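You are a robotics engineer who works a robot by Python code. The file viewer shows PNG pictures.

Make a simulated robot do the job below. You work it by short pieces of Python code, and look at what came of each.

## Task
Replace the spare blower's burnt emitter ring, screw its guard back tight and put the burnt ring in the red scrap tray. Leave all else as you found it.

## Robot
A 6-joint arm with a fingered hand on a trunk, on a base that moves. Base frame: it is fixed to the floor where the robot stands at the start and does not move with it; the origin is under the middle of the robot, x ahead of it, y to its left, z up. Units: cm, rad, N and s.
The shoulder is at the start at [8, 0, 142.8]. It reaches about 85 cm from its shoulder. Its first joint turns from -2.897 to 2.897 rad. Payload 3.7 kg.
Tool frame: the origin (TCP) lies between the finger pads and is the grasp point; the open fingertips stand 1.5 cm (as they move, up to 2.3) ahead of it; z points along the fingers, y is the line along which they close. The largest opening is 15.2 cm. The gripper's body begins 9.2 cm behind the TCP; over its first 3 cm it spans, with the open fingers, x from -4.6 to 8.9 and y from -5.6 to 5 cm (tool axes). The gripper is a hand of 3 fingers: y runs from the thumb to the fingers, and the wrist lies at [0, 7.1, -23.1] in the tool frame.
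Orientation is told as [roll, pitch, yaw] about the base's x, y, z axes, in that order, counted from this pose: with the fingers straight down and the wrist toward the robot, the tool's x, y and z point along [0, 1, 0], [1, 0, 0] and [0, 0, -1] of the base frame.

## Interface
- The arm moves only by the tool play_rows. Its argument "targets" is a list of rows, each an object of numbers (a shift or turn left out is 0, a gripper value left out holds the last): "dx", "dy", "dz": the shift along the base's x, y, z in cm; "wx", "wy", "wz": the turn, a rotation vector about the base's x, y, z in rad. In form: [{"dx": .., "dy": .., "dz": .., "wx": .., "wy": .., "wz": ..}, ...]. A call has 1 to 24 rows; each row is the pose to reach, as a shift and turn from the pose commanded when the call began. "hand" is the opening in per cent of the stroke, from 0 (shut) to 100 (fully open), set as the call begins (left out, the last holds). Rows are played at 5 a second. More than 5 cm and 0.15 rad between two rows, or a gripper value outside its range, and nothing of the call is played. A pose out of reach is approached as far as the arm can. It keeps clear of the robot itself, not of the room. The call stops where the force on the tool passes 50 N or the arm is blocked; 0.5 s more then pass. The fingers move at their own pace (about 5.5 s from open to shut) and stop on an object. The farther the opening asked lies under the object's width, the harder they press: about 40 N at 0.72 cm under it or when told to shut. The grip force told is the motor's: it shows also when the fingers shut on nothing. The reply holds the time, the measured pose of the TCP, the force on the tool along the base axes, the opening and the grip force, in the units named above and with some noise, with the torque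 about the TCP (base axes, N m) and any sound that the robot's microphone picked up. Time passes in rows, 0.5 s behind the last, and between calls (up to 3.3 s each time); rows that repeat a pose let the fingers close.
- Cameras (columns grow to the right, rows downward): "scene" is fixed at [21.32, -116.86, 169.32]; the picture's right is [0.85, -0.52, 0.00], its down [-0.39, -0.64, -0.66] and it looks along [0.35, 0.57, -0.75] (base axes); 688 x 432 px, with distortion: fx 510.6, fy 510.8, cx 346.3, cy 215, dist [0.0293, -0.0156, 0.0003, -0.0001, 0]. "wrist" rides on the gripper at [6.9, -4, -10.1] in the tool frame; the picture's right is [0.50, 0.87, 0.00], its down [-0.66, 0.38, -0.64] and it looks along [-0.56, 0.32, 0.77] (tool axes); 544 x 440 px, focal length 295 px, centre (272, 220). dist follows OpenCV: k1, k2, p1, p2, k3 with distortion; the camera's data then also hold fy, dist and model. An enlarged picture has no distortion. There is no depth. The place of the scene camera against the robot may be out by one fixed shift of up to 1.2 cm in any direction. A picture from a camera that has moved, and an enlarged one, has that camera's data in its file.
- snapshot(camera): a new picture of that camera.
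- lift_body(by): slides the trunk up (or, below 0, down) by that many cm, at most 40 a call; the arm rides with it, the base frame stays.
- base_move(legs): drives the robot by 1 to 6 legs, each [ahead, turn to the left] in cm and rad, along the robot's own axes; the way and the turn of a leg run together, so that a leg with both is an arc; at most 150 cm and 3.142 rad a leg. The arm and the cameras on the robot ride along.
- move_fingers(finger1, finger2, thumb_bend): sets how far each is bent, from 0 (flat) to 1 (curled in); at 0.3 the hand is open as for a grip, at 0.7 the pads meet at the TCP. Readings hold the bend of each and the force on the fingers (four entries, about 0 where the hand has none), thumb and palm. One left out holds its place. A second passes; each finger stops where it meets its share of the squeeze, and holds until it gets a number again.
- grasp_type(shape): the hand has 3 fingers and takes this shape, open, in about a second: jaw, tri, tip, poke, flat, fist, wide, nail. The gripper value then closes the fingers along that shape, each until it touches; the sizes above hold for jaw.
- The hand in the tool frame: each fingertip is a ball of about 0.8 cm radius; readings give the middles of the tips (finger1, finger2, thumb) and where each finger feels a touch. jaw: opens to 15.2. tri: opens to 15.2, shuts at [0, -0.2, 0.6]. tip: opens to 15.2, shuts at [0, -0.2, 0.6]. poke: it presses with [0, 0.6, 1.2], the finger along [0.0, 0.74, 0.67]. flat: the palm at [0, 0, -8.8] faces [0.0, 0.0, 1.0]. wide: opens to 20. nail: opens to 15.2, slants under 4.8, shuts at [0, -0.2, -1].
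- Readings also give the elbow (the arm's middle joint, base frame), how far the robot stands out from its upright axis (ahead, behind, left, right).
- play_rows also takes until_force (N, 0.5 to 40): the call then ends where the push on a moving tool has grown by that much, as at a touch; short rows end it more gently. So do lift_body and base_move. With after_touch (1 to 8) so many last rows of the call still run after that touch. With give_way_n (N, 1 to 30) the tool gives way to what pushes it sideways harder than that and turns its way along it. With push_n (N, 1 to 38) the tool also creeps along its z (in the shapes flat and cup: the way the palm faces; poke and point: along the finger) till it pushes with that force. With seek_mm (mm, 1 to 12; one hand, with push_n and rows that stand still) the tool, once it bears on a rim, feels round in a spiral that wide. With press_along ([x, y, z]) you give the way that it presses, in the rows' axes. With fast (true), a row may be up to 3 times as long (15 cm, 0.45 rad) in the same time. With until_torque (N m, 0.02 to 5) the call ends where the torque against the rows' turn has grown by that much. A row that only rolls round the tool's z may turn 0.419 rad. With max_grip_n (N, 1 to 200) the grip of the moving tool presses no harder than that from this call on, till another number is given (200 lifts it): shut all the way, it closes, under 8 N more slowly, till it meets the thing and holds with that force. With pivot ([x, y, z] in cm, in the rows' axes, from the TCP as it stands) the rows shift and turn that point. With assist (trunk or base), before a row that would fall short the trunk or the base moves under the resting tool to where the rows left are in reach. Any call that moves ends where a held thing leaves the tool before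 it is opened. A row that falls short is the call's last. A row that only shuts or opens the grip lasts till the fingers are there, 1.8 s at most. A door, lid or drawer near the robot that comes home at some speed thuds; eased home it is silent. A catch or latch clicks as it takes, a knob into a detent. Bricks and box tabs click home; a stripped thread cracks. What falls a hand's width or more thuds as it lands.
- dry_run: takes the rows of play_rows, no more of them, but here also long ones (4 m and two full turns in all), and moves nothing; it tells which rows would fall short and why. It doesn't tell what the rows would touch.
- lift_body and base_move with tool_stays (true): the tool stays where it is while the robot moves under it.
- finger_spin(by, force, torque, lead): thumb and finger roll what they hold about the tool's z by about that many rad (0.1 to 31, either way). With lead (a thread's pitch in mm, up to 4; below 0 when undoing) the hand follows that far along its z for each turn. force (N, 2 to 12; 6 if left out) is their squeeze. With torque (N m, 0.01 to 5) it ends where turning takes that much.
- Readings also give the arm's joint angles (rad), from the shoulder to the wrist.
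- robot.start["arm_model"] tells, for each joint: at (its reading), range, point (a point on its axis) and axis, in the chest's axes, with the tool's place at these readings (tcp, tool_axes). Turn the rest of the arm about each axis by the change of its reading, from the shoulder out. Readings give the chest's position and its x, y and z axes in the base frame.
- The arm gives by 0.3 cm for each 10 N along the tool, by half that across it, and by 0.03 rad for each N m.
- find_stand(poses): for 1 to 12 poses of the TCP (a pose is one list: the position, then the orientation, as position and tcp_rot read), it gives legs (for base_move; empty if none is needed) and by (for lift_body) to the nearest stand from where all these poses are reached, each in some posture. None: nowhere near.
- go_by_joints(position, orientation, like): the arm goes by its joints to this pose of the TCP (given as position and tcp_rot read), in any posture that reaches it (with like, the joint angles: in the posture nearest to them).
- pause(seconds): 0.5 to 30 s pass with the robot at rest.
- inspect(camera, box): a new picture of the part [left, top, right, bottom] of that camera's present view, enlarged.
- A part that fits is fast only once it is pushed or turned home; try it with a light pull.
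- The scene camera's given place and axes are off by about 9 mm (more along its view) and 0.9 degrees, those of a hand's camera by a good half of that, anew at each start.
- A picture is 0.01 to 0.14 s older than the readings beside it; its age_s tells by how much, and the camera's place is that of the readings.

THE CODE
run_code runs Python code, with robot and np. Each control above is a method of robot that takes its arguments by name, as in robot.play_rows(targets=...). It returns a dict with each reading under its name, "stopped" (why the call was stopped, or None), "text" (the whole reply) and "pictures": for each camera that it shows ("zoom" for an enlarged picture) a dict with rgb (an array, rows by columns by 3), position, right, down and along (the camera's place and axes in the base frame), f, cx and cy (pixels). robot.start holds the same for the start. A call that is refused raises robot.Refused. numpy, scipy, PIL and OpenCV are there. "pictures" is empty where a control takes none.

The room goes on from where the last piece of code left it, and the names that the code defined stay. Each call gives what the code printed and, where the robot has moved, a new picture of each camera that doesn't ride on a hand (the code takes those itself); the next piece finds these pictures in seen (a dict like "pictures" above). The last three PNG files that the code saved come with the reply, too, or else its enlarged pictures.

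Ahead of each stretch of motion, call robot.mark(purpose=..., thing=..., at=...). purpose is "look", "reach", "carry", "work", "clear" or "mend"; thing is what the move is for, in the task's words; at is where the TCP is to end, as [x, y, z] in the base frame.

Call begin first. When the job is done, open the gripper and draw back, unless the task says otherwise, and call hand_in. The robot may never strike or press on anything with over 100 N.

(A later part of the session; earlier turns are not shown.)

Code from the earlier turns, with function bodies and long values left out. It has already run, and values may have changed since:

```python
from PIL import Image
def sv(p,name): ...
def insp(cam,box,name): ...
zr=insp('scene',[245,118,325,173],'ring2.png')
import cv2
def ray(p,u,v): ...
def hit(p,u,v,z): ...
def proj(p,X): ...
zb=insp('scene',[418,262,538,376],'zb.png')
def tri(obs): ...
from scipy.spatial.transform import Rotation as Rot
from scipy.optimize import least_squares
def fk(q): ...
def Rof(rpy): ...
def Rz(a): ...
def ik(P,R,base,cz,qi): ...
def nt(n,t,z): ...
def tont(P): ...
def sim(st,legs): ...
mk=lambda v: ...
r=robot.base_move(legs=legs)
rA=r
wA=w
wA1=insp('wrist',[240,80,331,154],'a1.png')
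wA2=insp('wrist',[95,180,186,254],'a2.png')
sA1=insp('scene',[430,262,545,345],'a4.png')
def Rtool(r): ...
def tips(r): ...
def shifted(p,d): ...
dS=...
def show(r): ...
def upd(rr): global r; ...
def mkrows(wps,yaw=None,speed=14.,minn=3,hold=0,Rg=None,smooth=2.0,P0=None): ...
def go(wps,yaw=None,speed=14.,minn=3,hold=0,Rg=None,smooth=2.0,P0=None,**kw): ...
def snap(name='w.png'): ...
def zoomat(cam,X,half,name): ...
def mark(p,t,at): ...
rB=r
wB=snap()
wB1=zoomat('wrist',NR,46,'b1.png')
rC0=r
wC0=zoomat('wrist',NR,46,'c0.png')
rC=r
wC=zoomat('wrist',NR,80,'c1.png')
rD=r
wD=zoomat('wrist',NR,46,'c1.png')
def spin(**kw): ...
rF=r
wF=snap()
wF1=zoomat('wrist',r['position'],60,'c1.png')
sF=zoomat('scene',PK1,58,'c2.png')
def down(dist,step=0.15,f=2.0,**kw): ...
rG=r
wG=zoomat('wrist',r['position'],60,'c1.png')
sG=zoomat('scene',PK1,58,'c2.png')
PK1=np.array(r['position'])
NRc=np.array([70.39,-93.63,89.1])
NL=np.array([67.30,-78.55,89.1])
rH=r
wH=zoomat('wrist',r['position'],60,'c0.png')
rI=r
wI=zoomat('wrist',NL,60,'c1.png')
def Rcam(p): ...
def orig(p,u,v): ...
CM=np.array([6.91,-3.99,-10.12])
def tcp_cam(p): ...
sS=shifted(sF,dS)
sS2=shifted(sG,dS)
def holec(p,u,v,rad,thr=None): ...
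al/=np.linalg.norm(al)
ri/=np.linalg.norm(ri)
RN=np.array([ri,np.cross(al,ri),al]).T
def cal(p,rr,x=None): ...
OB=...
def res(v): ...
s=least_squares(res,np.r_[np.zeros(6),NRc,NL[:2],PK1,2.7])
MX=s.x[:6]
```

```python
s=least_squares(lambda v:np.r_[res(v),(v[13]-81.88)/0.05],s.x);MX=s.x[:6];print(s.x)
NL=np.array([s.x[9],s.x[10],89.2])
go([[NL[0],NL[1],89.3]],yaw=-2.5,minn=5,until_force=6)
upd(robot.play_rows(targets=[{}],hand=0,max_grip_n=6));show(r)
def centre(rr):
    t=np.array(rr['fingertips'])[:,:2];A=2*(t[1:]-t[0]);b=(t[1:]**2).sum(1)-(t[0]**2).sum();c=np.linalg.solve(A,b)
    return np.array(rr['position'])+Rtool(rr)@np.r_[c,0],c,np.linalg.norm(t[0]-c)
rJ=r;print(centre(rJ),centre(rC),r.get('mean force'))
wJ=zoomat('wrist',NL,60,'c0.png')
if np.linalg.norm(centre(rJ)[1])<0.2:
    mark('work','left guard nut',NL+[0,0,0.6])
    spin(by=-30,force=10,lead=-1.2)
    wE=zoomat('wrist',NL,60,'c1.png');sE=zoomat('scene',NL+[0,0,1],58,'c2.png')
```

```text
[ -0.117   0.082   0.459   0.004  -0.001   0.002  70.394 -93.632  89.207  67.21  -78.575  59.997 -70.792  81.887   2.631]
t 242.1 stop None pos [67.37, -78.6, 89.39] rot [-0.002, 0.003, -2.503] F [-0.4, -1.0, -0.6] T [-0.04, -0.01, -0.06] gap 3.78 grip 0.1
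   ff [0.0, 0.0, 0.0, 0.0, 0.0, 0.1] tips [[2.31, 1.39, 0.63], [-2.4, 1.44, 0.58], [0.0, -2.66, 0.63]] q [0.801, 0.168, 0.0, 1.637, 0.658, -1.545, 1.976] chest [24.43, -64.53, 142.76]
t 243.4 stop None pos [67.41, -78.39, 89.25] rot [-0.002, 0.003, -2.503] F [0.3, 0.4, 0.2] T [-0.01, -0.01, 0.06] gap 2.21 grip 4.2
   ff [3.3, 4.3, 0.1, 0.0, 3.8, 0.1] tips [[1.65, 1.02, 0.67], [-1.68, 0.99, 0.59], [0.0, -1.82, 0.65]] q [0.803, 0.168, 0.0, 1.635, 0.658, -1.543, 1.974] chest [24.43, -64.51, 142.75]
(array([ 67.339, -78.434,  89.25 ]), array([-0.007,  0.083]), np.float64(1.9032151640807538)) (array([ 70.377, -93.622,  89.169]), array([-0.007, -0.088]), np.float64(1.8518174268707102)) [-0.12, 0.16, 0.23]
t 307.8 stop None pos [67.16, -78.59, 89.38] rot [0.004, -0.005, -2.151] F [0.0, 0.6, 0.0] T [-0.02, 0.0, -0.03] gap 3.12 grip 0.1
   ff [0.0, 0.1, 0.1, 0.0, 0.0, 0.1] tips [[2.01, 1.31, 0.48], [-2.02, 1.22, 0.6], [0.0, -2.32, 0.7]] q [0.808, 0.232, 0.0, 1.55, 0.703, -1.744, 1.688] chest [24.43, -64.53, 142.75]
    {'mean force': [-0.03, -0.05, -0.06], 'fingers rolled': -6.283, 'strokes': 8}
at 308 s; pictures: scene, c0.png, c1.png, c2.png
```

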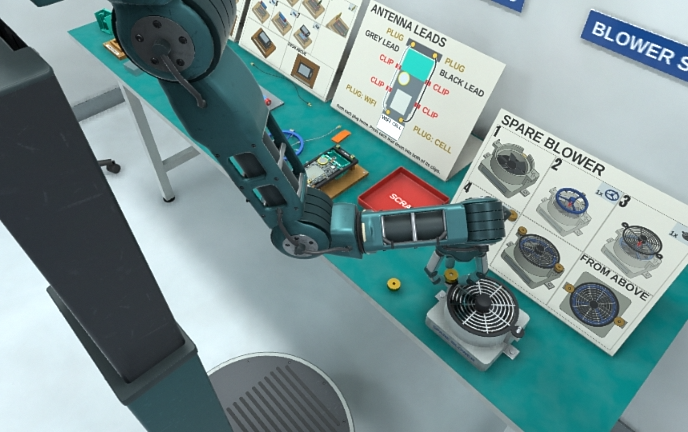

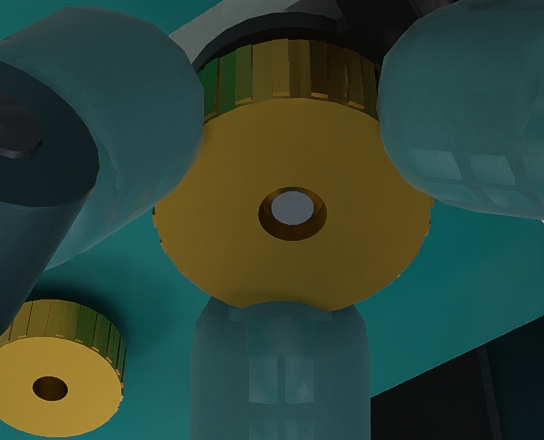

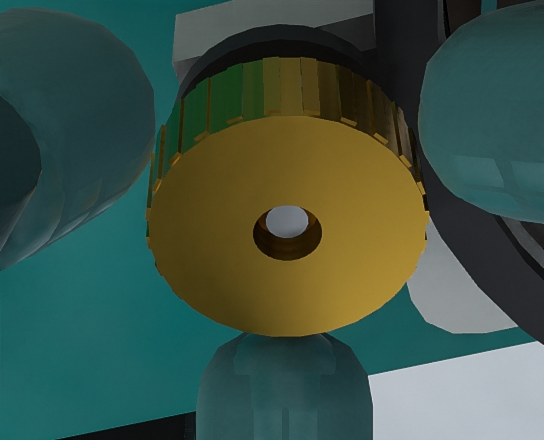

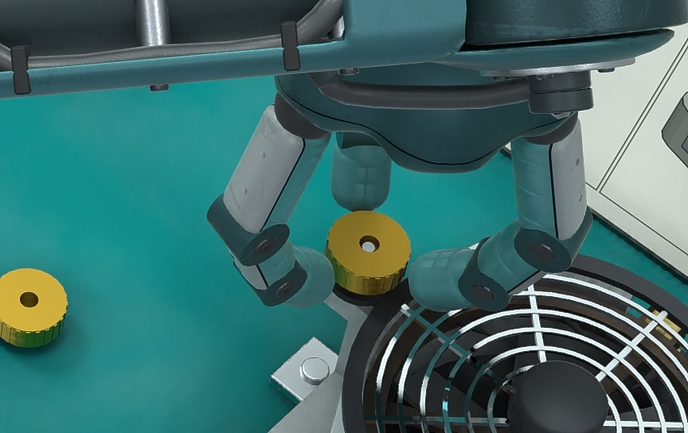

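```python
OBL=[(wE,r)]
for i in range(2):
    spin(by=-25,force=8,lead=-1.2)
    wE=zoomat('wrist',NL,60,'c%d.png'%i);OBL.append((wE,r))
    if r['stopped']: break
sE=zoomat('scene',NL+[0,0,1],58,'c2.png')
```

```text
t 371.1 stop None pos [67.14, -78.57, 89.39] rot [0.015, 0.007, -2.143] F [-0.7, -0.3, 0.3] T [0.0, -0.01, 0.01] gap 3.39 grip 0.1
   ff [0.0, 0.0, 0.0, 0.0, 0.1, 0.0] tips [[2.23, 1.32, 0.62], [-2.15, 1.26, 0.66], [0.01, -2.54, 0.61]] q [0.817, 0.227, 0.0, 1.555, 0.717, -1.747, 1.669] chest [24.43, -64.52, 142.76]
    {'mean force': [-0.21, 0.18, -0.3], 'fingers rolled': -6.283, 'strokes': 8}
t 433.6 stop None pos [67.17, -78.5, 89.54] rot [0.016, 0.012, -2.135] F [0.9, 0.3, -0.2] T [0.02, 0.0, 0.01] gap 2.9 grip 0.0
   ff [0.0, 0.0, 0.0, 0.0, 0.0, 0.1] tips [[1.95, 1.03, 0.59], [-2.0, 1.12, 0.54], [-0.13, -2.33, 0.58]] q [0.819, 0.23, 0.0, 1.553, 0.723, -1.752, 1.663] chest [24.43, -64.52, 142.76]
    {'mean force': [-0.11, 0.03, -0.38], 'fingers rolled': -6.283, 'strokes': 8}
at 434 s; pictures: scene, c0.png, c1.png, c2.png
```

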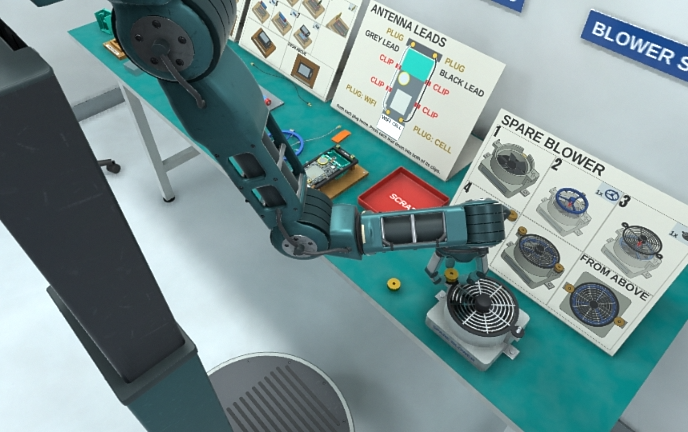

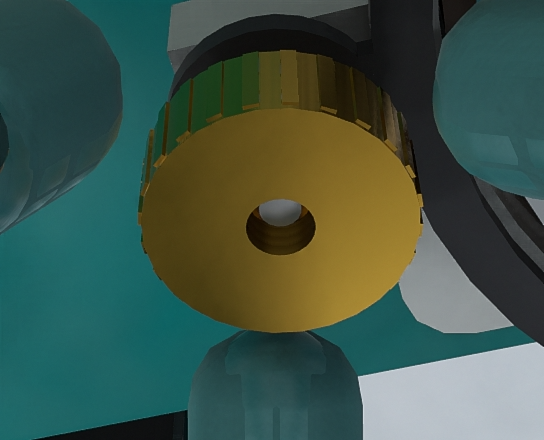

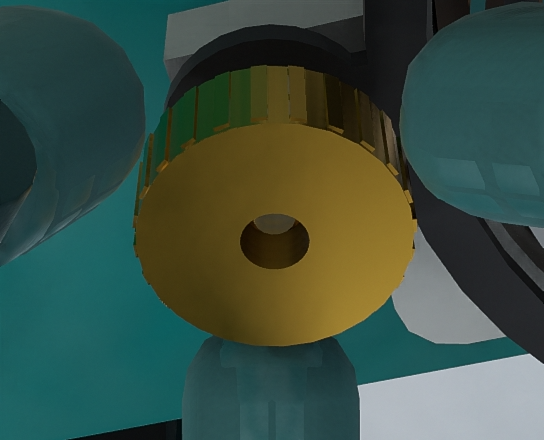

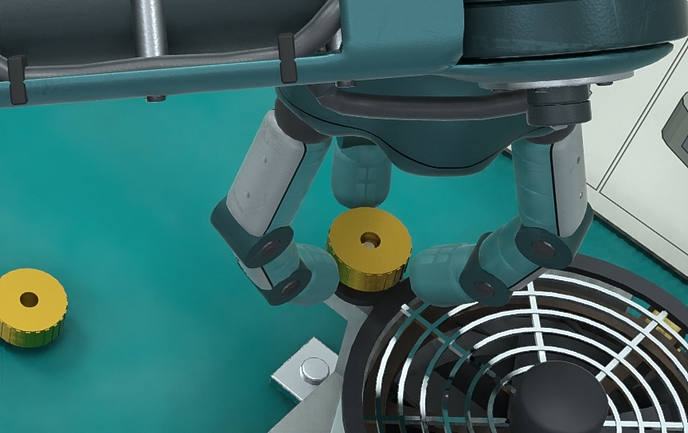

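```python
spin(by=-25,force=8,lead=-1.2)
wE=zoomat('wrist',NL,60,'c0.png');OBL.append((wE,r))
sE=zoomat('scene',NL+[0,0,1],58,'c2.png')
```

```text
t 497.4 stop None pos [67.14, -78.65, 89.54] rot [0.023, 0.011, -2.134] F [0.5, 0.0, -0.7] T [0.03, 0.0, 0.0] gap 3.08 grip 0.1
   ff [0.0, 0.0, 0.1, 0.1, 0.0, 0.0] tips [[2.15, 1.24, 0.68], [-2.09, 1.18, 0.59], [0.01, -2.39, 0.57]] q [0.822, 0.227, 0.0, 1.56, 0.724, -1.752, 1.658] chest [24.42, -64.53, 142.76]
    {'mean force': [0.03, 0.09, -0.18], 'fingers rolled': -6.283, 'strokes': 8}
at 497 s; pictures: scene, c0.png, c2.png
```

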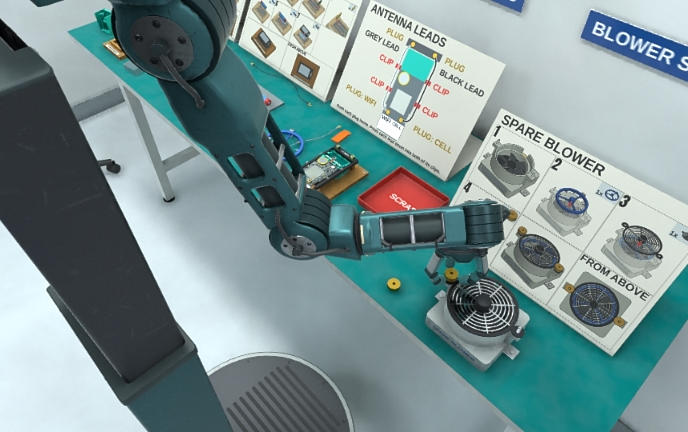

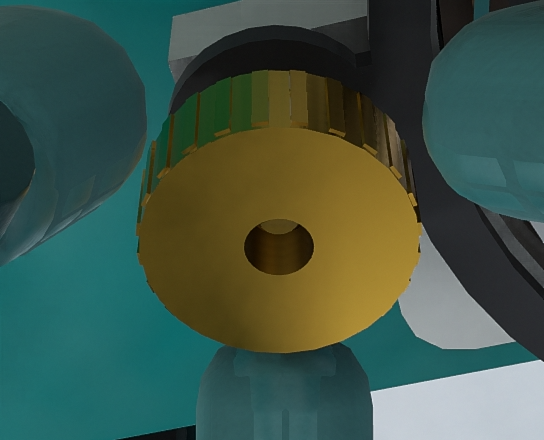

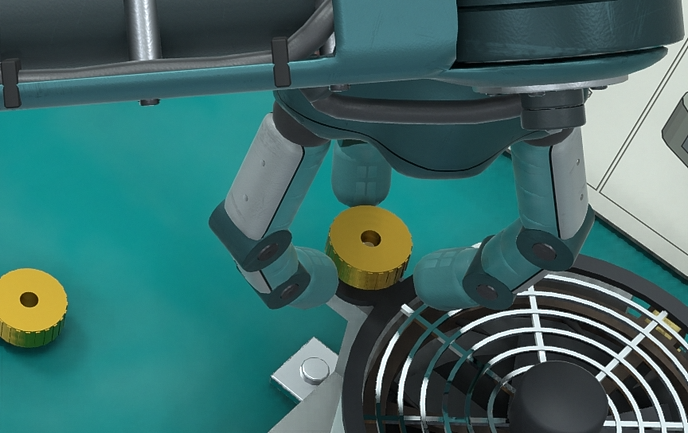

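```python
spin(by=-6.3,force=8,lead=-1.2)
wE=zoomat('wrist',NL,60,'c0.png');OBL.append((wE,r))
sE=zoomat('scene',NL+[0,0,1],58,'c2.png')
print(centre(r))
for (p,rr),uv,z in zip([(wJ,rJ)]+OBL,[(292.7,213.5),(287.3,233),(280.8,227),(274.8,241.3),(279.3,247)],[89.2,89.3,89.4,89.5,89.6]):
    q=cal(p,rr);X=hit(q,*uv,z);d=tcp_cam(p)[0]-rr['position'];print(X,hit(shifted(q,d),*uv,z))
```

```text
t 519.2 stop it has come off its thread and is still held pos [67.2, -78.64, 89.92] rot [0.033, 0.007, -2.12] F [-0.6, -0.6, 0.1] T [0.0, 0.01, 0.01] gap 2.43 grip 8.1
   ff [6.9, 7.2, 0.0, 0.1, 6.1, 0.1] tips [[1.62, 0.88, 0.48], [-1.4, 0.89, 0.58], [0.02, -1.92, 0.52]] q [0.819, 0.222, 0.0, 1.583, 0.721, -1.763, 1.653] chest [24.43, -64.53, 142.75]
    {'touch': [[1.09, 0.74, 0.49], [-1.13, 0.49, 0.6], [0.03, -1.31, 0.54]], 'fingers rolled': -2.618, 'strokes': 3}
(array([ 67.35 , -78.6  ,  89.924]), array([ 0.107, -0.112]), np.float64(1.8096794339323095))
[ 67.347 -78.478  89.2  ] [ 67.212 -78.651  89.2  ]
[ 67.204 -78.607  89.3  ] [ 67.037 -78.566  89.3  ]
[ 67.214 -78.61   89.4  ] [ 67.215 -78.537  89.4  ]
[ 67.148 -78.523  89.5  ] [ 67.141 -78.457  89.5  ]
[ 67.182 -78.59   89.6  ] [ 67.103 -78.521  89.6  ]
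at 519 s; pictures: scene, c0.png, c2.png
```

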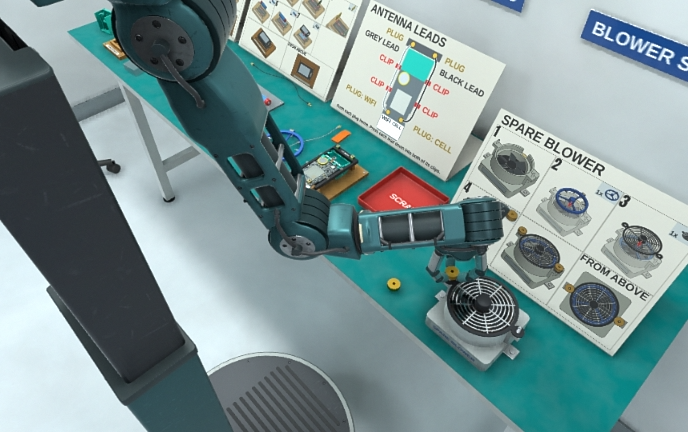

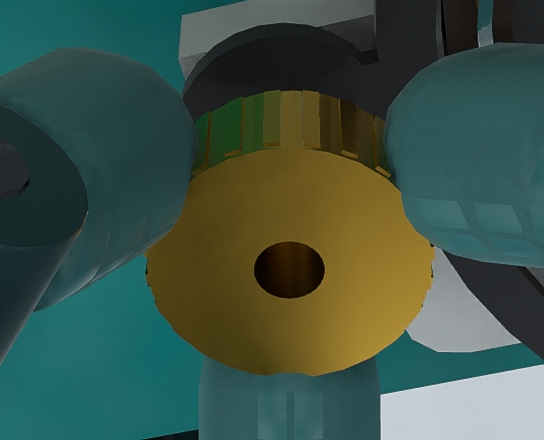

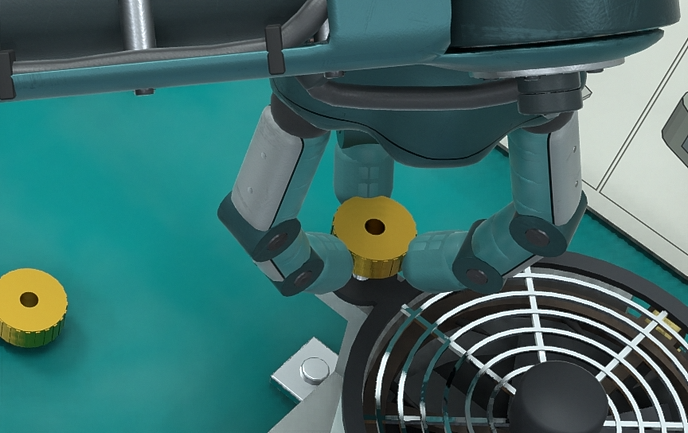

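```python
NLc=np.array([67.18,-78.56,89.2]);NRc=np.array([70.39,-93.63,89.2])
PK2=nt(51.5,-80.5,81.6)
mark('carry','left guard nut',PK2)
upd(robot.play_rows(targets=[{'dz':0.4},{'dz':0.9},{'dz':1.4},{'dz':1.9}],until_force=5));show(r)
if r['stopped'] is None:
    P=np.array(r['position'])
    go([P+[0,0,1.0],[PK2[0],PK2[1],P[2]+1.0],PK2+[0,0,1.0]],Rg=Rz(-0.18)@Rof([0.028,0.009,-2.12]),speed=10,smooth=3)
    down(1.8,0.15,2.0)
rK=r
wK=zoomat('wrist',r['position'],60,'c1.png');sK=zoomat('scene',(PK2+NLc)/2+[0,-4,0],90,'c2.png')
```

```text
t 520.5 stop None pos [67.12, -78.5, 91.86] rot [0.033, 0.007, -2.12] F [-0.9, 0.1, -0.2] T [-0.02, 0.0, -0.01] gap 2.35 grip 6.3
   ff [5.2, 5.2, 0.0, 0.0, 5.0, 0.0] tips [[1.76, 0.98, 0.63], [-1.64, 0.95, 0.59], [0.02, -1.91, 0.58]] q [0.819, 0.227, 0.0, 1.648, 0.733, -1.817, 1.702] chest [24.43, -64.53, 142.75]
t 523.0 stop None pos [66.88, -68.31, 82.51] rot [0.028, 0.013, -2.303] F [0.6, -0.5, -0.3] T [0.0, 0.03, -0.04] gap 2.34 grip 5.8
   ff [4.8, 5.1, 0.0, 0.0, 4.7, 0.0] tips [[1.76, 0.98, 0.63], [-1.58, 0.87, 0.51], [0.02, -1.91, 0.58]] q [0.552, 0.035, 0.0, 1.545, 0.668, -1.309, 1.855] chest [24.44, -64.53, 142.76]
t 525.3 stop stopped in row 9: the force on the tool changed by as much as was asked; the commanded pose now lies on the row's line, as far along as the tool got pos [66.73, -68.34, 81.61] rot [0.032, 0.014, -2.3] F [0.4, -0.3, 1.6] T [0.01, 0.0, 0.02] gap 2.42 grip 6.0
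   ff [4.9, 4.8, 0.0, 0.0, 5.1, 0.1] tips [[1.76, 0.98, 0.63], [-1.63, 0.92, 0.61], [-0.01, -1.96, 0.49]] q [0.553, 0.037, 0.0, 1.506, 0.674, -1.281, 1.829] chest [24.41, -64.52, 142.75]
at 525 s; pictures: scene, c1.png, c2.png
```

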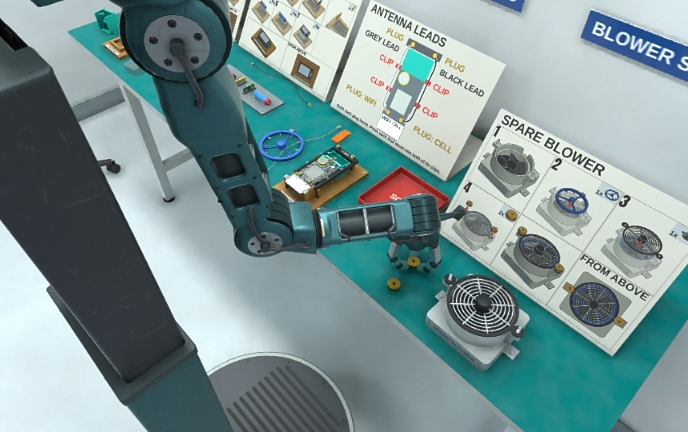

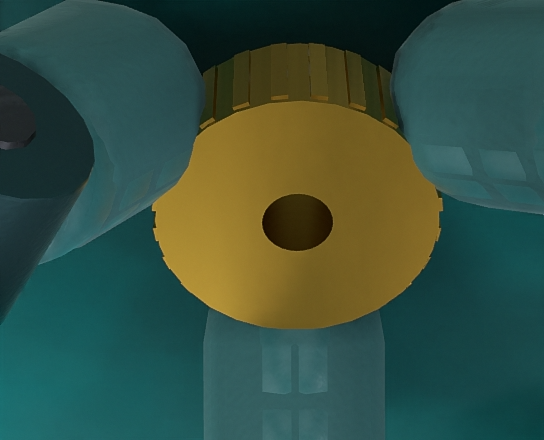

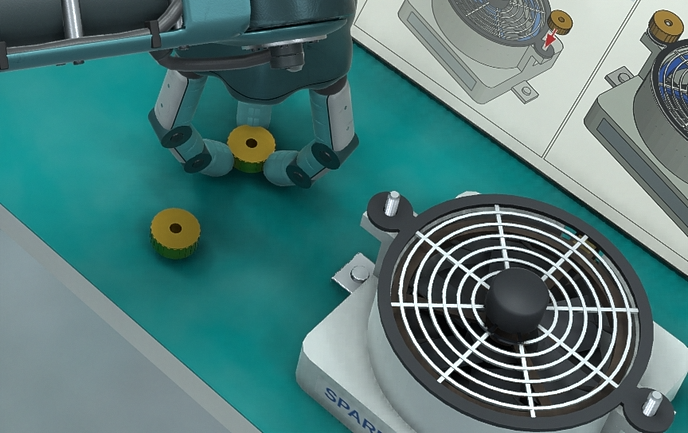

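```python
PK2=np.array(r['position'])
C=(NLc+NRc)/2
# scene shift matched at the studs
dS2=np.zeros(3)
for X,(u,v) in ((NRc,(513,338)),(NLc,(155.5,65))):
    o,d=ray(sA1,u,v);e=(X-o)-d*((X-o)@d);print(e);dS2+=e/2
def zon(p,u,v,X):
    o,d=ray(p,u,v);t=((X-o)[:2]@d[:2])/(d[:2]@d[:2]);return o+d*t
print('knob top',zon(shifted(zb,dS2),362,147,C),zon(shifted(sK,dS2),518,294,C),C)
print('stud L top/bottom',zon(shifted(sK,dS2),394.5,195,NLc),zon(shifted(sK,dS2),389.5,211,NLc))
print('stud R top/bottom',zon(shifted(sK,dS2),656.5,396,NRc),zon(shifted(sK,dS2),648.5,410,NRc))
mark('clear','left guard nut',PK2+[0,0,3])
upd(robot.play_rows(targets=[{}],hand=26));show(r)
rL=r;wL=zoomat('wrist',r['position'],60,'c0.png')
mark('reach','guard',C)
go([PK2+[0,0,12],[C[0],C[1],93.6],C+[0,0,2.6]],yaw=-2.3,speed=11,smooth=3)
rM=r
wM=snap();wM1=zoomat('wrist',C,60,'c1.png');sM=zoomat('scene',C,58,'c2.png')
```

```text
[-0.462  0.826 -0.055]
[-0.625  0.857  0.038]
knob top [ 68.687 -85.938  88.707] [ 68.77  -86.07   88.747] [ 68.785 -86.095  89.2  ]
stud L top/bottom [ 67.23  -78.623  89.064] [ 67.208 -78.595  87.654]
stud R top/bottom [ 70.386 -93.622  88.934] [ 70.372 -93.589  87.598]
t 526.5 stop None pos [66.75, -68.35, 81.63] rot [0.032, 0.014, -2.3] F [0.6, 0.0, 1.0] T [-0.02, 0.03, 0.01] gap 3.97 grip 0.1
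   ff [0.0, 1.5, 0.0, 0.0, 0.1, 0.1] tips [[2.45, 1.4, 0.67], [-2.62, 1.48, 0.61], [0.0, -2.88, 0.55]] q [0.553, 0.037, 0.0, 1.506, 0.674, -1.281, 1.829] chest [24.42, -64.52, 142.76]
t 529.8 stop None pos [68.79, -86.01, 91.77] rot [0.003, -0.005, -2.3] F [0.0, 0.0, 1.2] T [0.0, -0.02, 0.02] gap 3.86 grip 0.1
   ff [0.0, 0.1, 0.0, 0.0, 0.0, 0.0] tips [[2.45, 1.4, 0.67], [-2.51, 1.46, 0.54], [0.0, -2.88, 0.55]] q [0.935, 0.394, 0.0, 1.395, 0.707, -1.738, 1.71] chest [24.43, -64.5, 142.76]
at 530 s; pictures: scene, w.png, c1.png, c2.png
```

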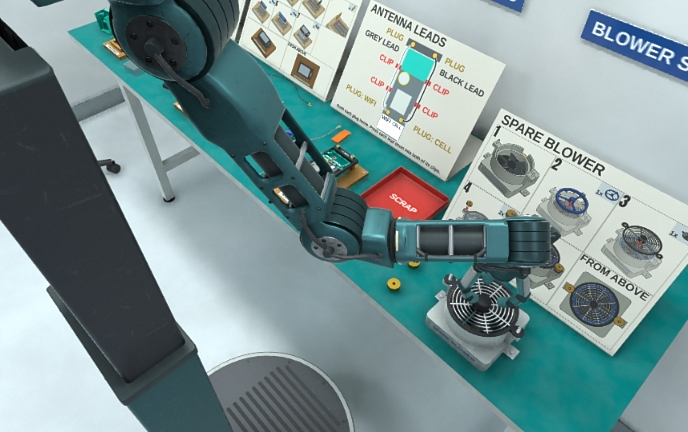

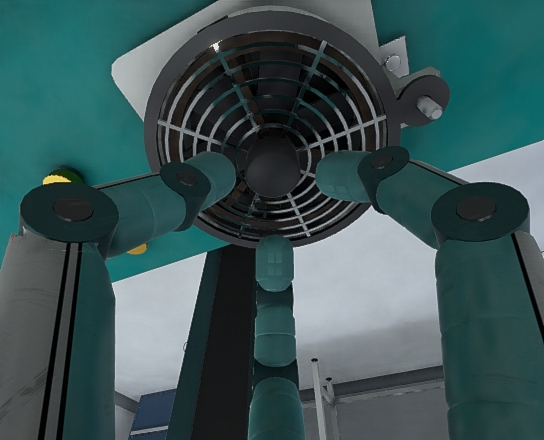

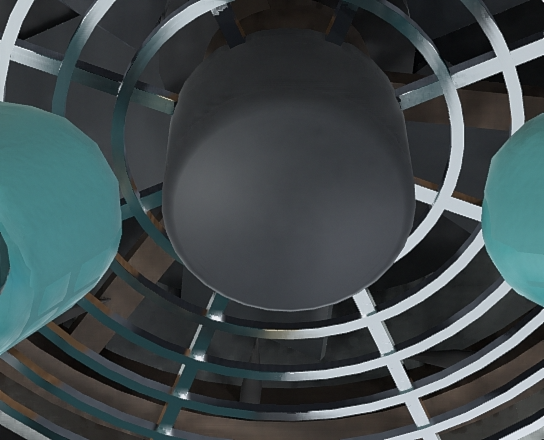

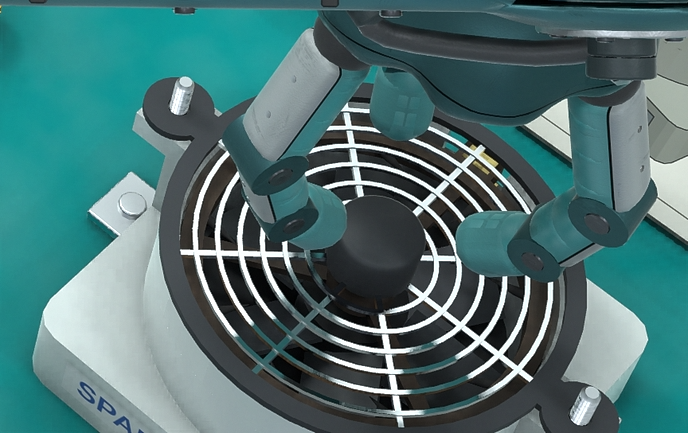

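```python
q=cal(wM1,rM)
h=q['along'].copy();h[2]=0;h/=np.linalg.norm(h)
print('top',zon(q,288,311,C+1.38*h),'foot',zon(q,288,28,C-1.38*h))
def overlay(p,circs,name,pts=()):
    im=np.ascontiguousarray(np.array(p['rgb']).astype(np.uint8))
    for c,rad,col in circs:
        for a in np.linspace(0,2*np.pi,72,endpoint=False):
            u,v=proj(p,np.array(c)+rad*np.array([np.cos(a),np.sin(a),0]))
            if abs(u)<5000 and abs(v)<5000: cv2.circle(im,(int(round(u)),int(round(v))),1,col,-1)
    for X in pts:
        u,v=proj(p,X);cv2.drawMarker(im,(int(round(u)),int(round(v))),(255,0,255),cv2.MARKER_CROSS,9,1)
    Image.fromarray(im).save(name)
Z=lambda P,z:np.array([P[0],P[1],z])
cs=[(Z(C,87.3),6.7,(255,0,0)),(Z(C,87.3),1.38,(255,0,0)),(Z(C,88.9),1.38,(255,255,0)),(Z(NRc,87.3),1.1,(255,0,0)),(Z(NLc,87.3),1.1,(255,0,0))]
overlay(cal(wM,rM),cs,'o1.png',[Z(NRc,89.05)]);overlay(q,cs,'o2.png');overlay(shifted(sM,dS2),cs,'o3.png',[Z(NRc,89.05),Z(NLc,89.05)])
```

```text
top [ 67.467 -85.645  88.998] foot [ 70.166 -86.222  87.468]
at 530 s; pictures: o1.png, o2.png, o3.png
```

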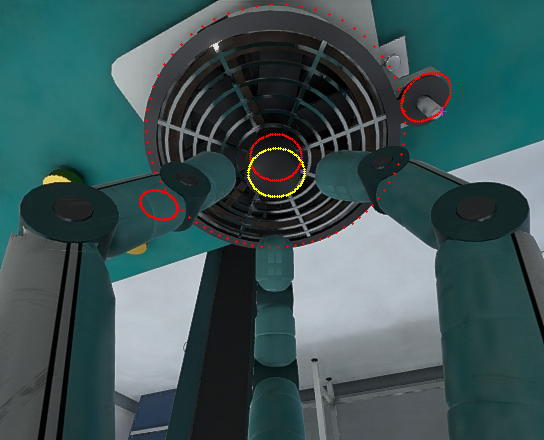

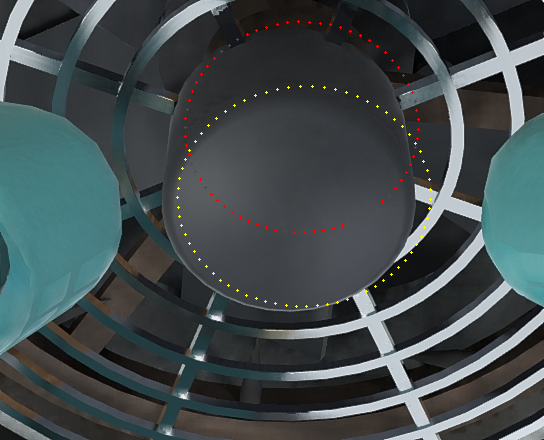

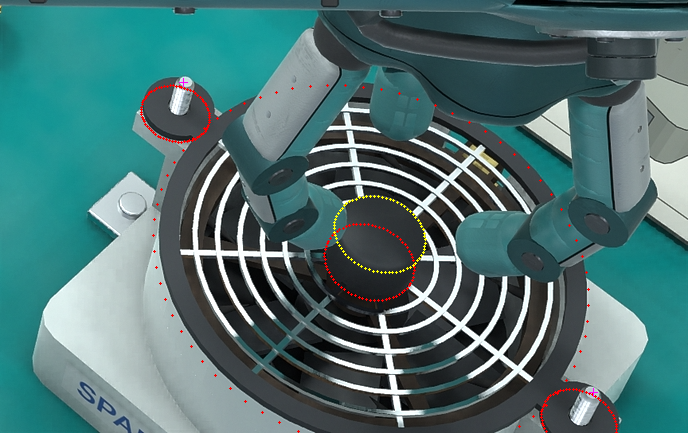

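```python
def best(p=None):
    p=robot.snapshot(camera='wrist')['pictures']['wrist'] if p is None else p
    return (tcp_cam(p)[0]+np.array(r['position']))/2
print(tcp_cam(wM)[0])
go([[68.79,-86.02,89.0]],yaw=-2.3,minn=6,until_force=3,P0=best())
rN0=r;wN0=snap('c0.png')
upd(robot.play_rows(targets=[{}],hand=0,max_grip_n=12));show(r);print(centre(r),r.get('mean force'),r.get('touch'))
rN=r
wN=snap();sN=zoomat('scene',C,58,'c2.png');wN1=zoomat('wrist',Z(NRc,88),46,'c1.png');print(tcp_cam(wN)[0])
```

```text
[ 68.823 -86.261  91.984]
t 531.6 stop None pos [68.85, -86.02, 88.94] rot [-0.003, -0.004, -2.3] F [-0.4, -0.7, 1.5] T [-0.03, -0.03, 0.02] gap 3.84 grip 0.1
   ff [0.6, 0.3, 0.0, 0.1, 0.8, 0.0] tips [[2.45, 1.4, 0.67], [-2.51, 1.46, 0.54], [-0.05, -2.73, 0.48]] q [0.932, 0.389, 0.0, 1.293, 0.698, -1.656, 1.646] chest [24.4, -64.53, 142.76]
t 532.9 stop None pos [68.85, -85.97, 88.89] rot [-0.003, -0.004, -2.3] F [0.6, 0.4, 0.9] T [0.01, 0.02, -0.02] gap 2.31 grip 12.1
   ff [11.3, 9.7, 0.0, 0.1, 11.6, 0.0] tips [[1.85, 1.07, 0.52], [-1.55, 0.91, 0.61], [0.01, -1.96, 0.59]] q [0.932, 0.389, 0.0, 1.293, 0.698, -1.656, 1.646] chest [24.43, -64.52, 142.75]
(array([ 68.996, -86.101,  88.889]), array([0.197, 0.   ]), np.float64(1.9692410658477868)) [0.3, -0.12, 2.06] [[1.37, 0.74, 0.68], [-1.12, 0.81, 0.61], [-0.01, -1.39, 0.71]]
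[ 68.827 -85.994  88.888]
at 533 s; pictures: scene, w.png, c2.png, c1.png
```

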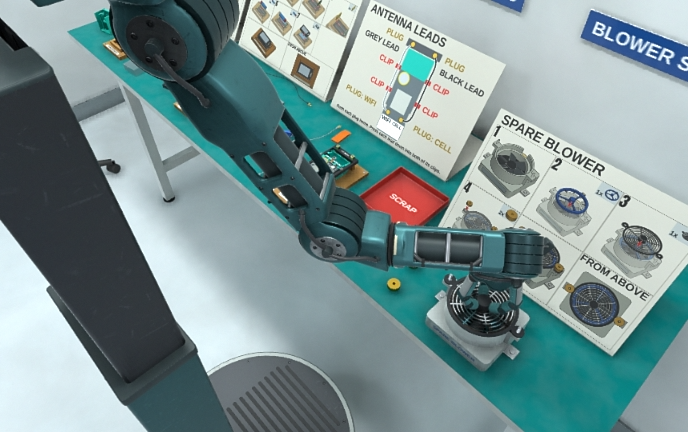

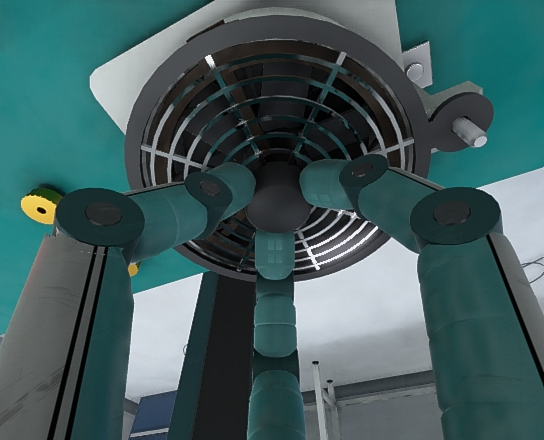

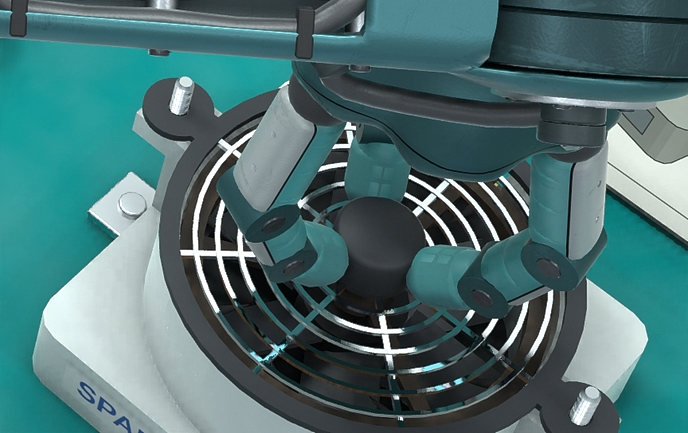

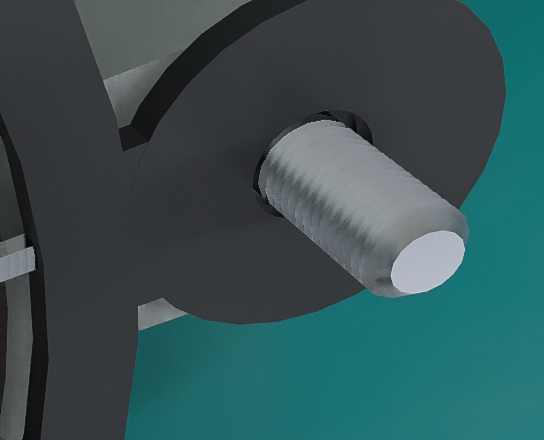

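```python
PG=nt(47.3,-66.5,81.7)
mark('carry','guard',PG)
upd(robot.play_rows(targets=[{'dz':z} for z in (0.3,0.7,1.1,1.5,1.9,2.3,2.7)],until_force=8));show(r)
rO=r
wO=snap();sO=zoomat('scene',C,58,'c2.png');wO1=zoomat('wrist',Z(NRc,89.3),46,'c1.png');print(tcp_cam(wO)[0])
```

```text
t 534.8 stop None pos [68.78, -86.1, 91.46] rot [-0.005, -0.004, -2.3] F [-0.6, 0.2, -0.2] T [-0.05, -0.01, 0.0] gap 2.32 grip 11.9
   ff [10.8, 10.5, 0.0, 0.1, 11.0, 0.0] tips [[1.85, 1.07, 0.52], [-1.55, 0.91, 0.61], [0.01, -1.96, 0.59]] q [0.934, 0.394, 0.0, 1.388, 0.707, -1.735, 1.709] chest [24.43, -64.54, 142.75]
[ 68.829 -86.17   91.75 ]
at 535 s; pictures: scene, w.png, c2.png, c1.png
```

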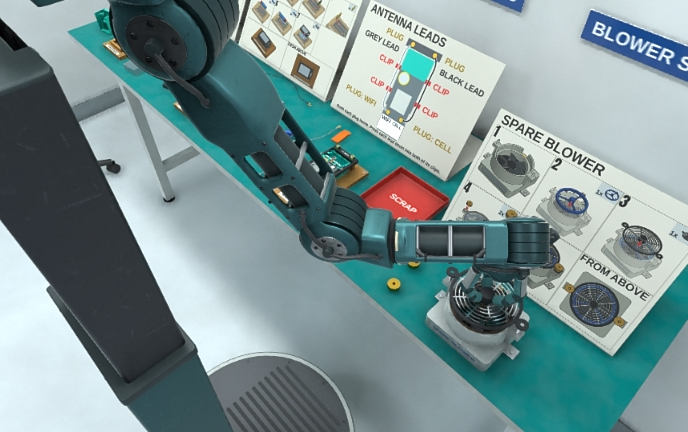

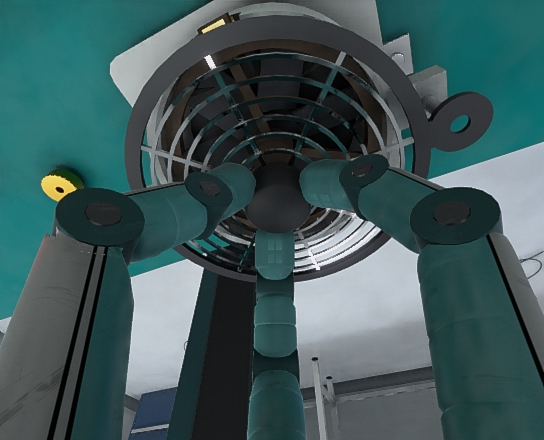

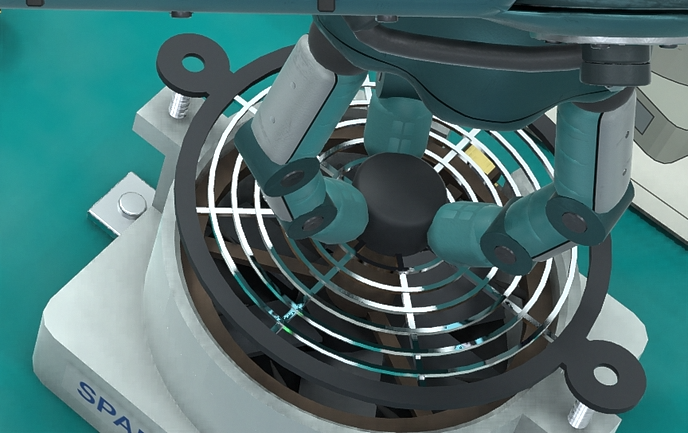

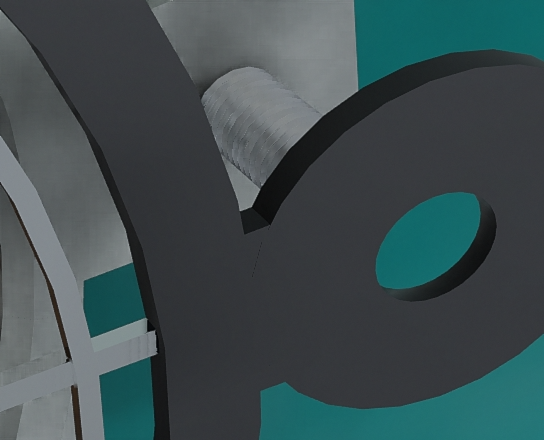

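```python
P=np.array(r['position'])
go([P+[0,0,1.3],[PG[0],PG[1],P[2]+1.3],PG+[0,0,1.0]],yaw=-2.3,speed=12,smooth=4)
down(1.8,0.15,2.5)
rP=r
wP=snap();sP=zoomat('scene',C+[0,0,-2],58,'c2.png');sP2=zoomat('scene',PG,70,'c1.png')
```

```text
t 538.9 stop None pos [59.8, -55.51, 82.9] rot [-0.001, 0.002, -2.3] F [-1.1, -0.3, -0.4] T [-0.01, 0.0, 0.0] gap 2.37 grip 11.7
   ff [11.4, 11.2, 0.0, 0.0, 11.2, 0.1] tips [[1.85, 1.07, 0.52], [-1.55, 0.91, 0.61], [0.01, -1.96, 0.59]] q [0.113, -0.202, 0.0, 1.801, 0.517, -1.108, 2.274] chest [24.43, -64.52, 142.76]
t 541.0 stop stopped in row 8: the force on the tool changed by as much as was asked; the commanded pose now lies on the row's line, as far along as the tool got pos [59.82, -55.45, 81.86] rot [-0.001, 0.002, -2.3] F [0.7, 0.6, 0.9] T [-0.03, 0.01, 0.03] gap 2.34 grip 12.0
   ff [12.6, 11.6, 0.0, 0.1, 11.0, 0.0] tips [[1.85, 1.07, 0.52], [-1.55, 0.91, 0.61], [0.05, -1.85, 0.6]] q [0.113, -0.199, 0.0, 1.761, 0.525, -1.073, 2.253] chest [24.44, -64.51, 142.75]
at 541 s; pictures: scene, w.png, c2.png, c1.png
```

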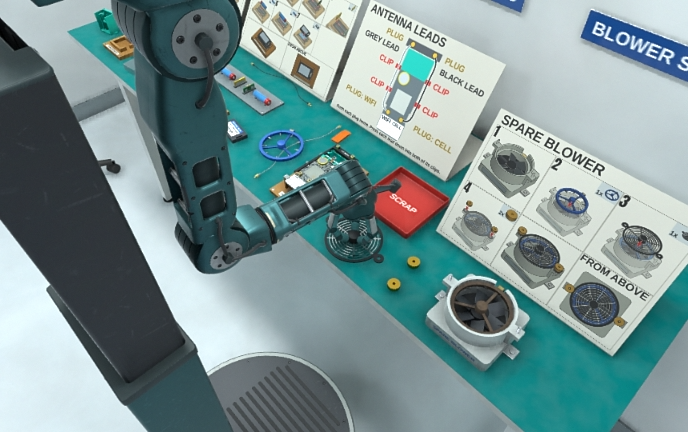

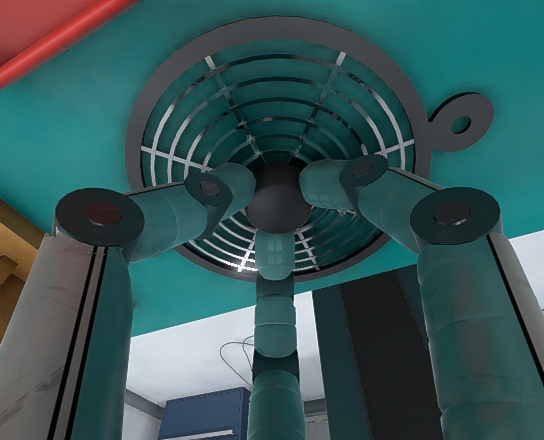

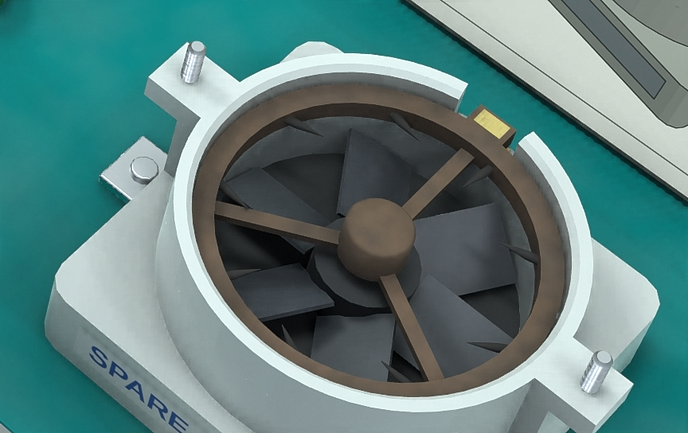

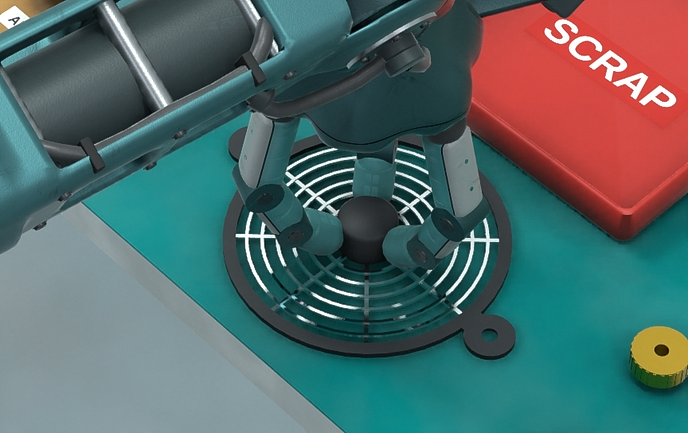

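```python
q=shifted(sP,dS2)
print('hub top',zon(q,379,227,C))
cs=[(Z(C,87.2),6.5,(255,0,0)),(Z(C,87.2),6.05,(255,0,0)),(Z(C,86.8),1.15,(255,255,0)),(Z(C,85.3),1.15,(0,255,0)),(Z(C,86.0),5.75,(0,255,255)),(Z(C,86.0),5.05,(0,255,255))]
overlay(q,cs,'o1.png',[Z(NRc,89.05),Z(NLc,89.05)])
t=hit(q,491,124,86.0);print('tab',t,np.arctan2(*(t-C)[[1,0]]),np.linalg.norm((t-C)[:2]),'studs',np.arctan2(*(NLc-NRc)[[1,0]])-np.pi/2)
print('notch',np.linalg.norm(hit(q,467,82,87.2)-hit(q,532,131,87.2)),'tab w',np.linalg.norm(hit(q,481,105,86)-hit(q,516,131,86)))
print('zr',zr['f'])
zr2=insp('scene',[225,110,340,182],'zr2.png')
print(zr2['f'],zr2['cx'],zr2['cy'],zr['cx'],zr['cy'])
```

```text
hub top [ 68.767 -86.066  87.207]
tab [ 75.207 -84.589  86.   ] 0.2303232152220355 6.596142711528208 studs 0.20986945458990602
notch 2.553645619649143 tab w 1.3802414163888135
zr 4025.0
3060.8 725.6 629.6 826.5 763.8
at 541 s; pictures: o1.png, zr2.png
```

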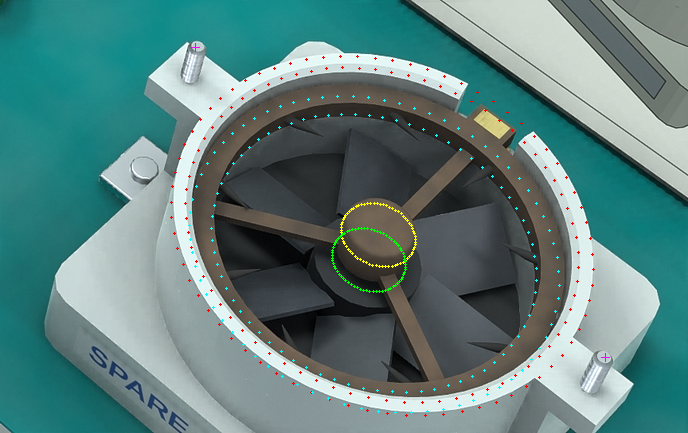

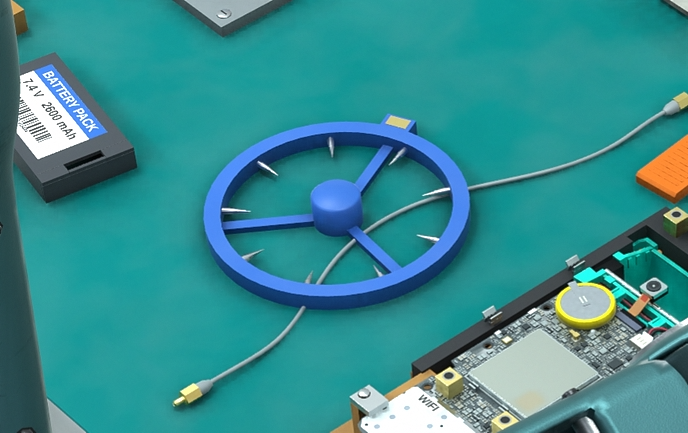

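```python
PG=best(wP);print(PG)
mark('clear','guard',PG+[0,0,3])
upd(robot.play_rows(targets=[{}],hand=25));show(r)
rQ=r;wQ=snap('c0.png')
mark('reach','burnt emitter ring',Z(C,87))
go([Z(PG,93),Z(C,93),Z(C,89.6)],yaw=-2.15,speed=13,smooth=4)
rR=r
wR=snap();wR1=zoomat('wrist',Z(C,86.5),60,'c1.png');print(tcp_cam(wR)[0])
q=shifted(cal(wR,rR),best(wR)-r['position'])
cs=[(Z(C,87.2),6.4,(255,0,0)),(Z(C,87.2),5.9,(255,0,0)),(Z(C,87.0),1.1,(255,255,0)),(Z(C,85.4),1.1,(0,255,0)),(Z(C,86.2),5.75,(0,255,255)),(Z(C,86.2),5.05,(0,255,255))]
overlay(q,cs,'o1.png',[Z(NRc,89.05),Z(NLc,89.05)])
overlay(shifted(cal(wR1,rR),best(wR)-r['position']),cs,'c1.png')
```

```text
[ 59.807 -55.481  81.933]
t 542.5 stop None pos [59.8, -55.46, 81.87] rot [-0.001, 0.002, -2.3] F [0.3, -0.3, 0.0] T [0.01, 0.02, 0.0] gap 4.01 grip 8.7
   ff [0.0, 0.5, 0.0, 0.0, 0.2, 0.0] tips [[2.47, 1.38, 0.6], [-2.36, 1.35, 0.61], [-0.06, -2.69, 0.58]] q [0.113, -0.199, 0.0, 1.761, 0.525, -1.075, 2.253] chest [24.42, -64.52, 142.76]
t 543.2 stop stopped in row 2: the held thing left the tool; the commanded pose is now the measured one pos [59.72, -55.51, 83.17] rot [-0.001, 0.003, -2.3] F [0.0, -0.5, 0.7] T [0.01, 0.01, -0.01] gap 3.74 grip 0.1
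   ff [0.0, 0.0, 0.1, 0.0, 0.0, 0.0] tips [[2.38, 1.47, 0.56], [-2.36, 1.35, 0.61], [-0.06, -2.69, 0.58]] q [0.113, -0.204, 0.0, 1.813, 0.513, -1.114, 2.278] chest [24.4, -64.52, 142.75]
[ 59.718 -55.682  83.162]
at 543 s; pictures: scene, w.png, o1.png, c1.png
```

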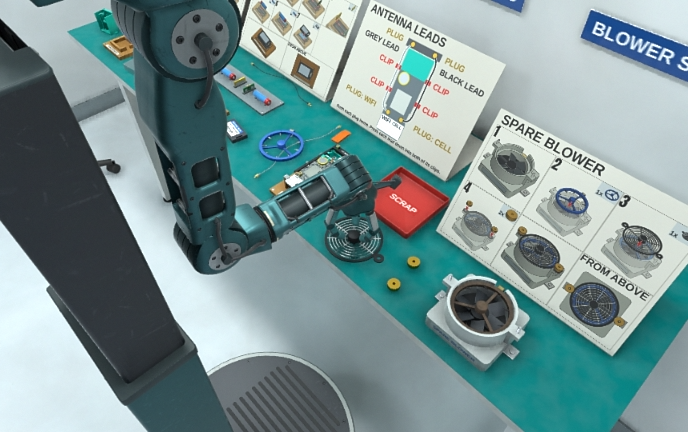

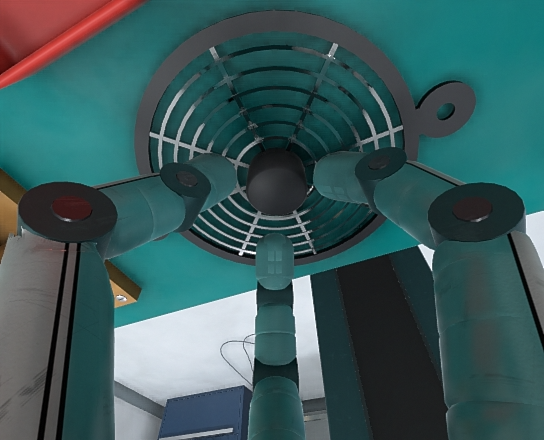

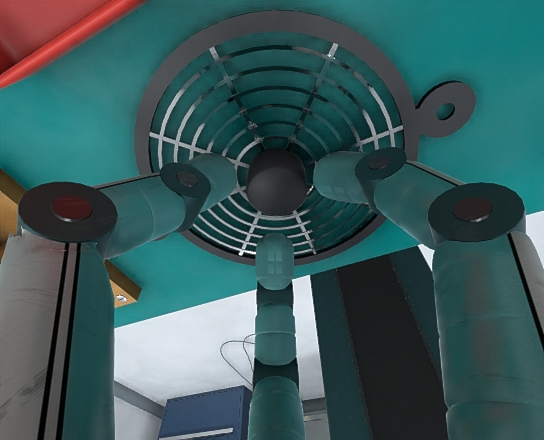

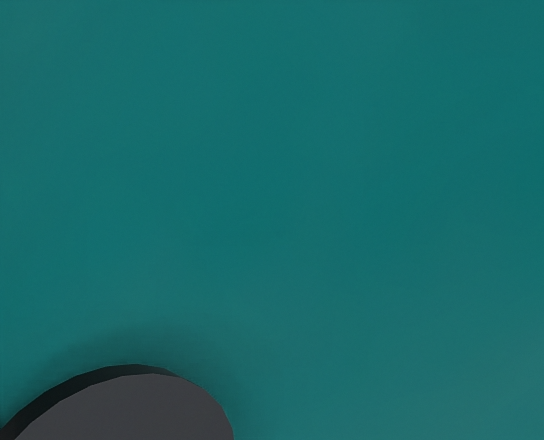

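```python
rQ2=r;wQ2=wR
go([Z(PG,93),Z(C,93),Z(C,89.6)],yaw=-2.15,speed=13,smooth=4)
rR=r
wR=snap();wR1=zoomat('wrist',Z(C,86.5),60,'c1.png');print(tcp_cam(wR)[0])
q=shifted(cal(wR,rR),best(wR)-r['position'])
overlay(q,cs,'o1.png',[Z(NRc,89.05),Z(NLc,89.05)])
overlay(shifted(cal(wR1,rR),best(wR)-r['position']),cs,'c1.png')
```

```text
t 547.0 stop None pos [68.83, -86.1, 89.52] rot [-0.004, 0.001, -2.149] F [0.0, 0.4, -0.4] T [-0.02, -0.02, -0.02] gap 3.7 grip 0.0
   ff [0.1, 0.0, 0.1, 0.1, 0.0, 0.1] tips [[2.38, 1.47, 0.56], [-2.36, 1.35, 0.61], [-0.06, -2.69, 0.58]] q [0.932, 0.429, 0.0, 1.25, 0.702, -1.754, 1.527] chest [24.44, -64.52, 142.76]
[ 68.775 -86.095  89.512]
at 547 s; pictures: scene, w.png, o1.png, c1.png
```

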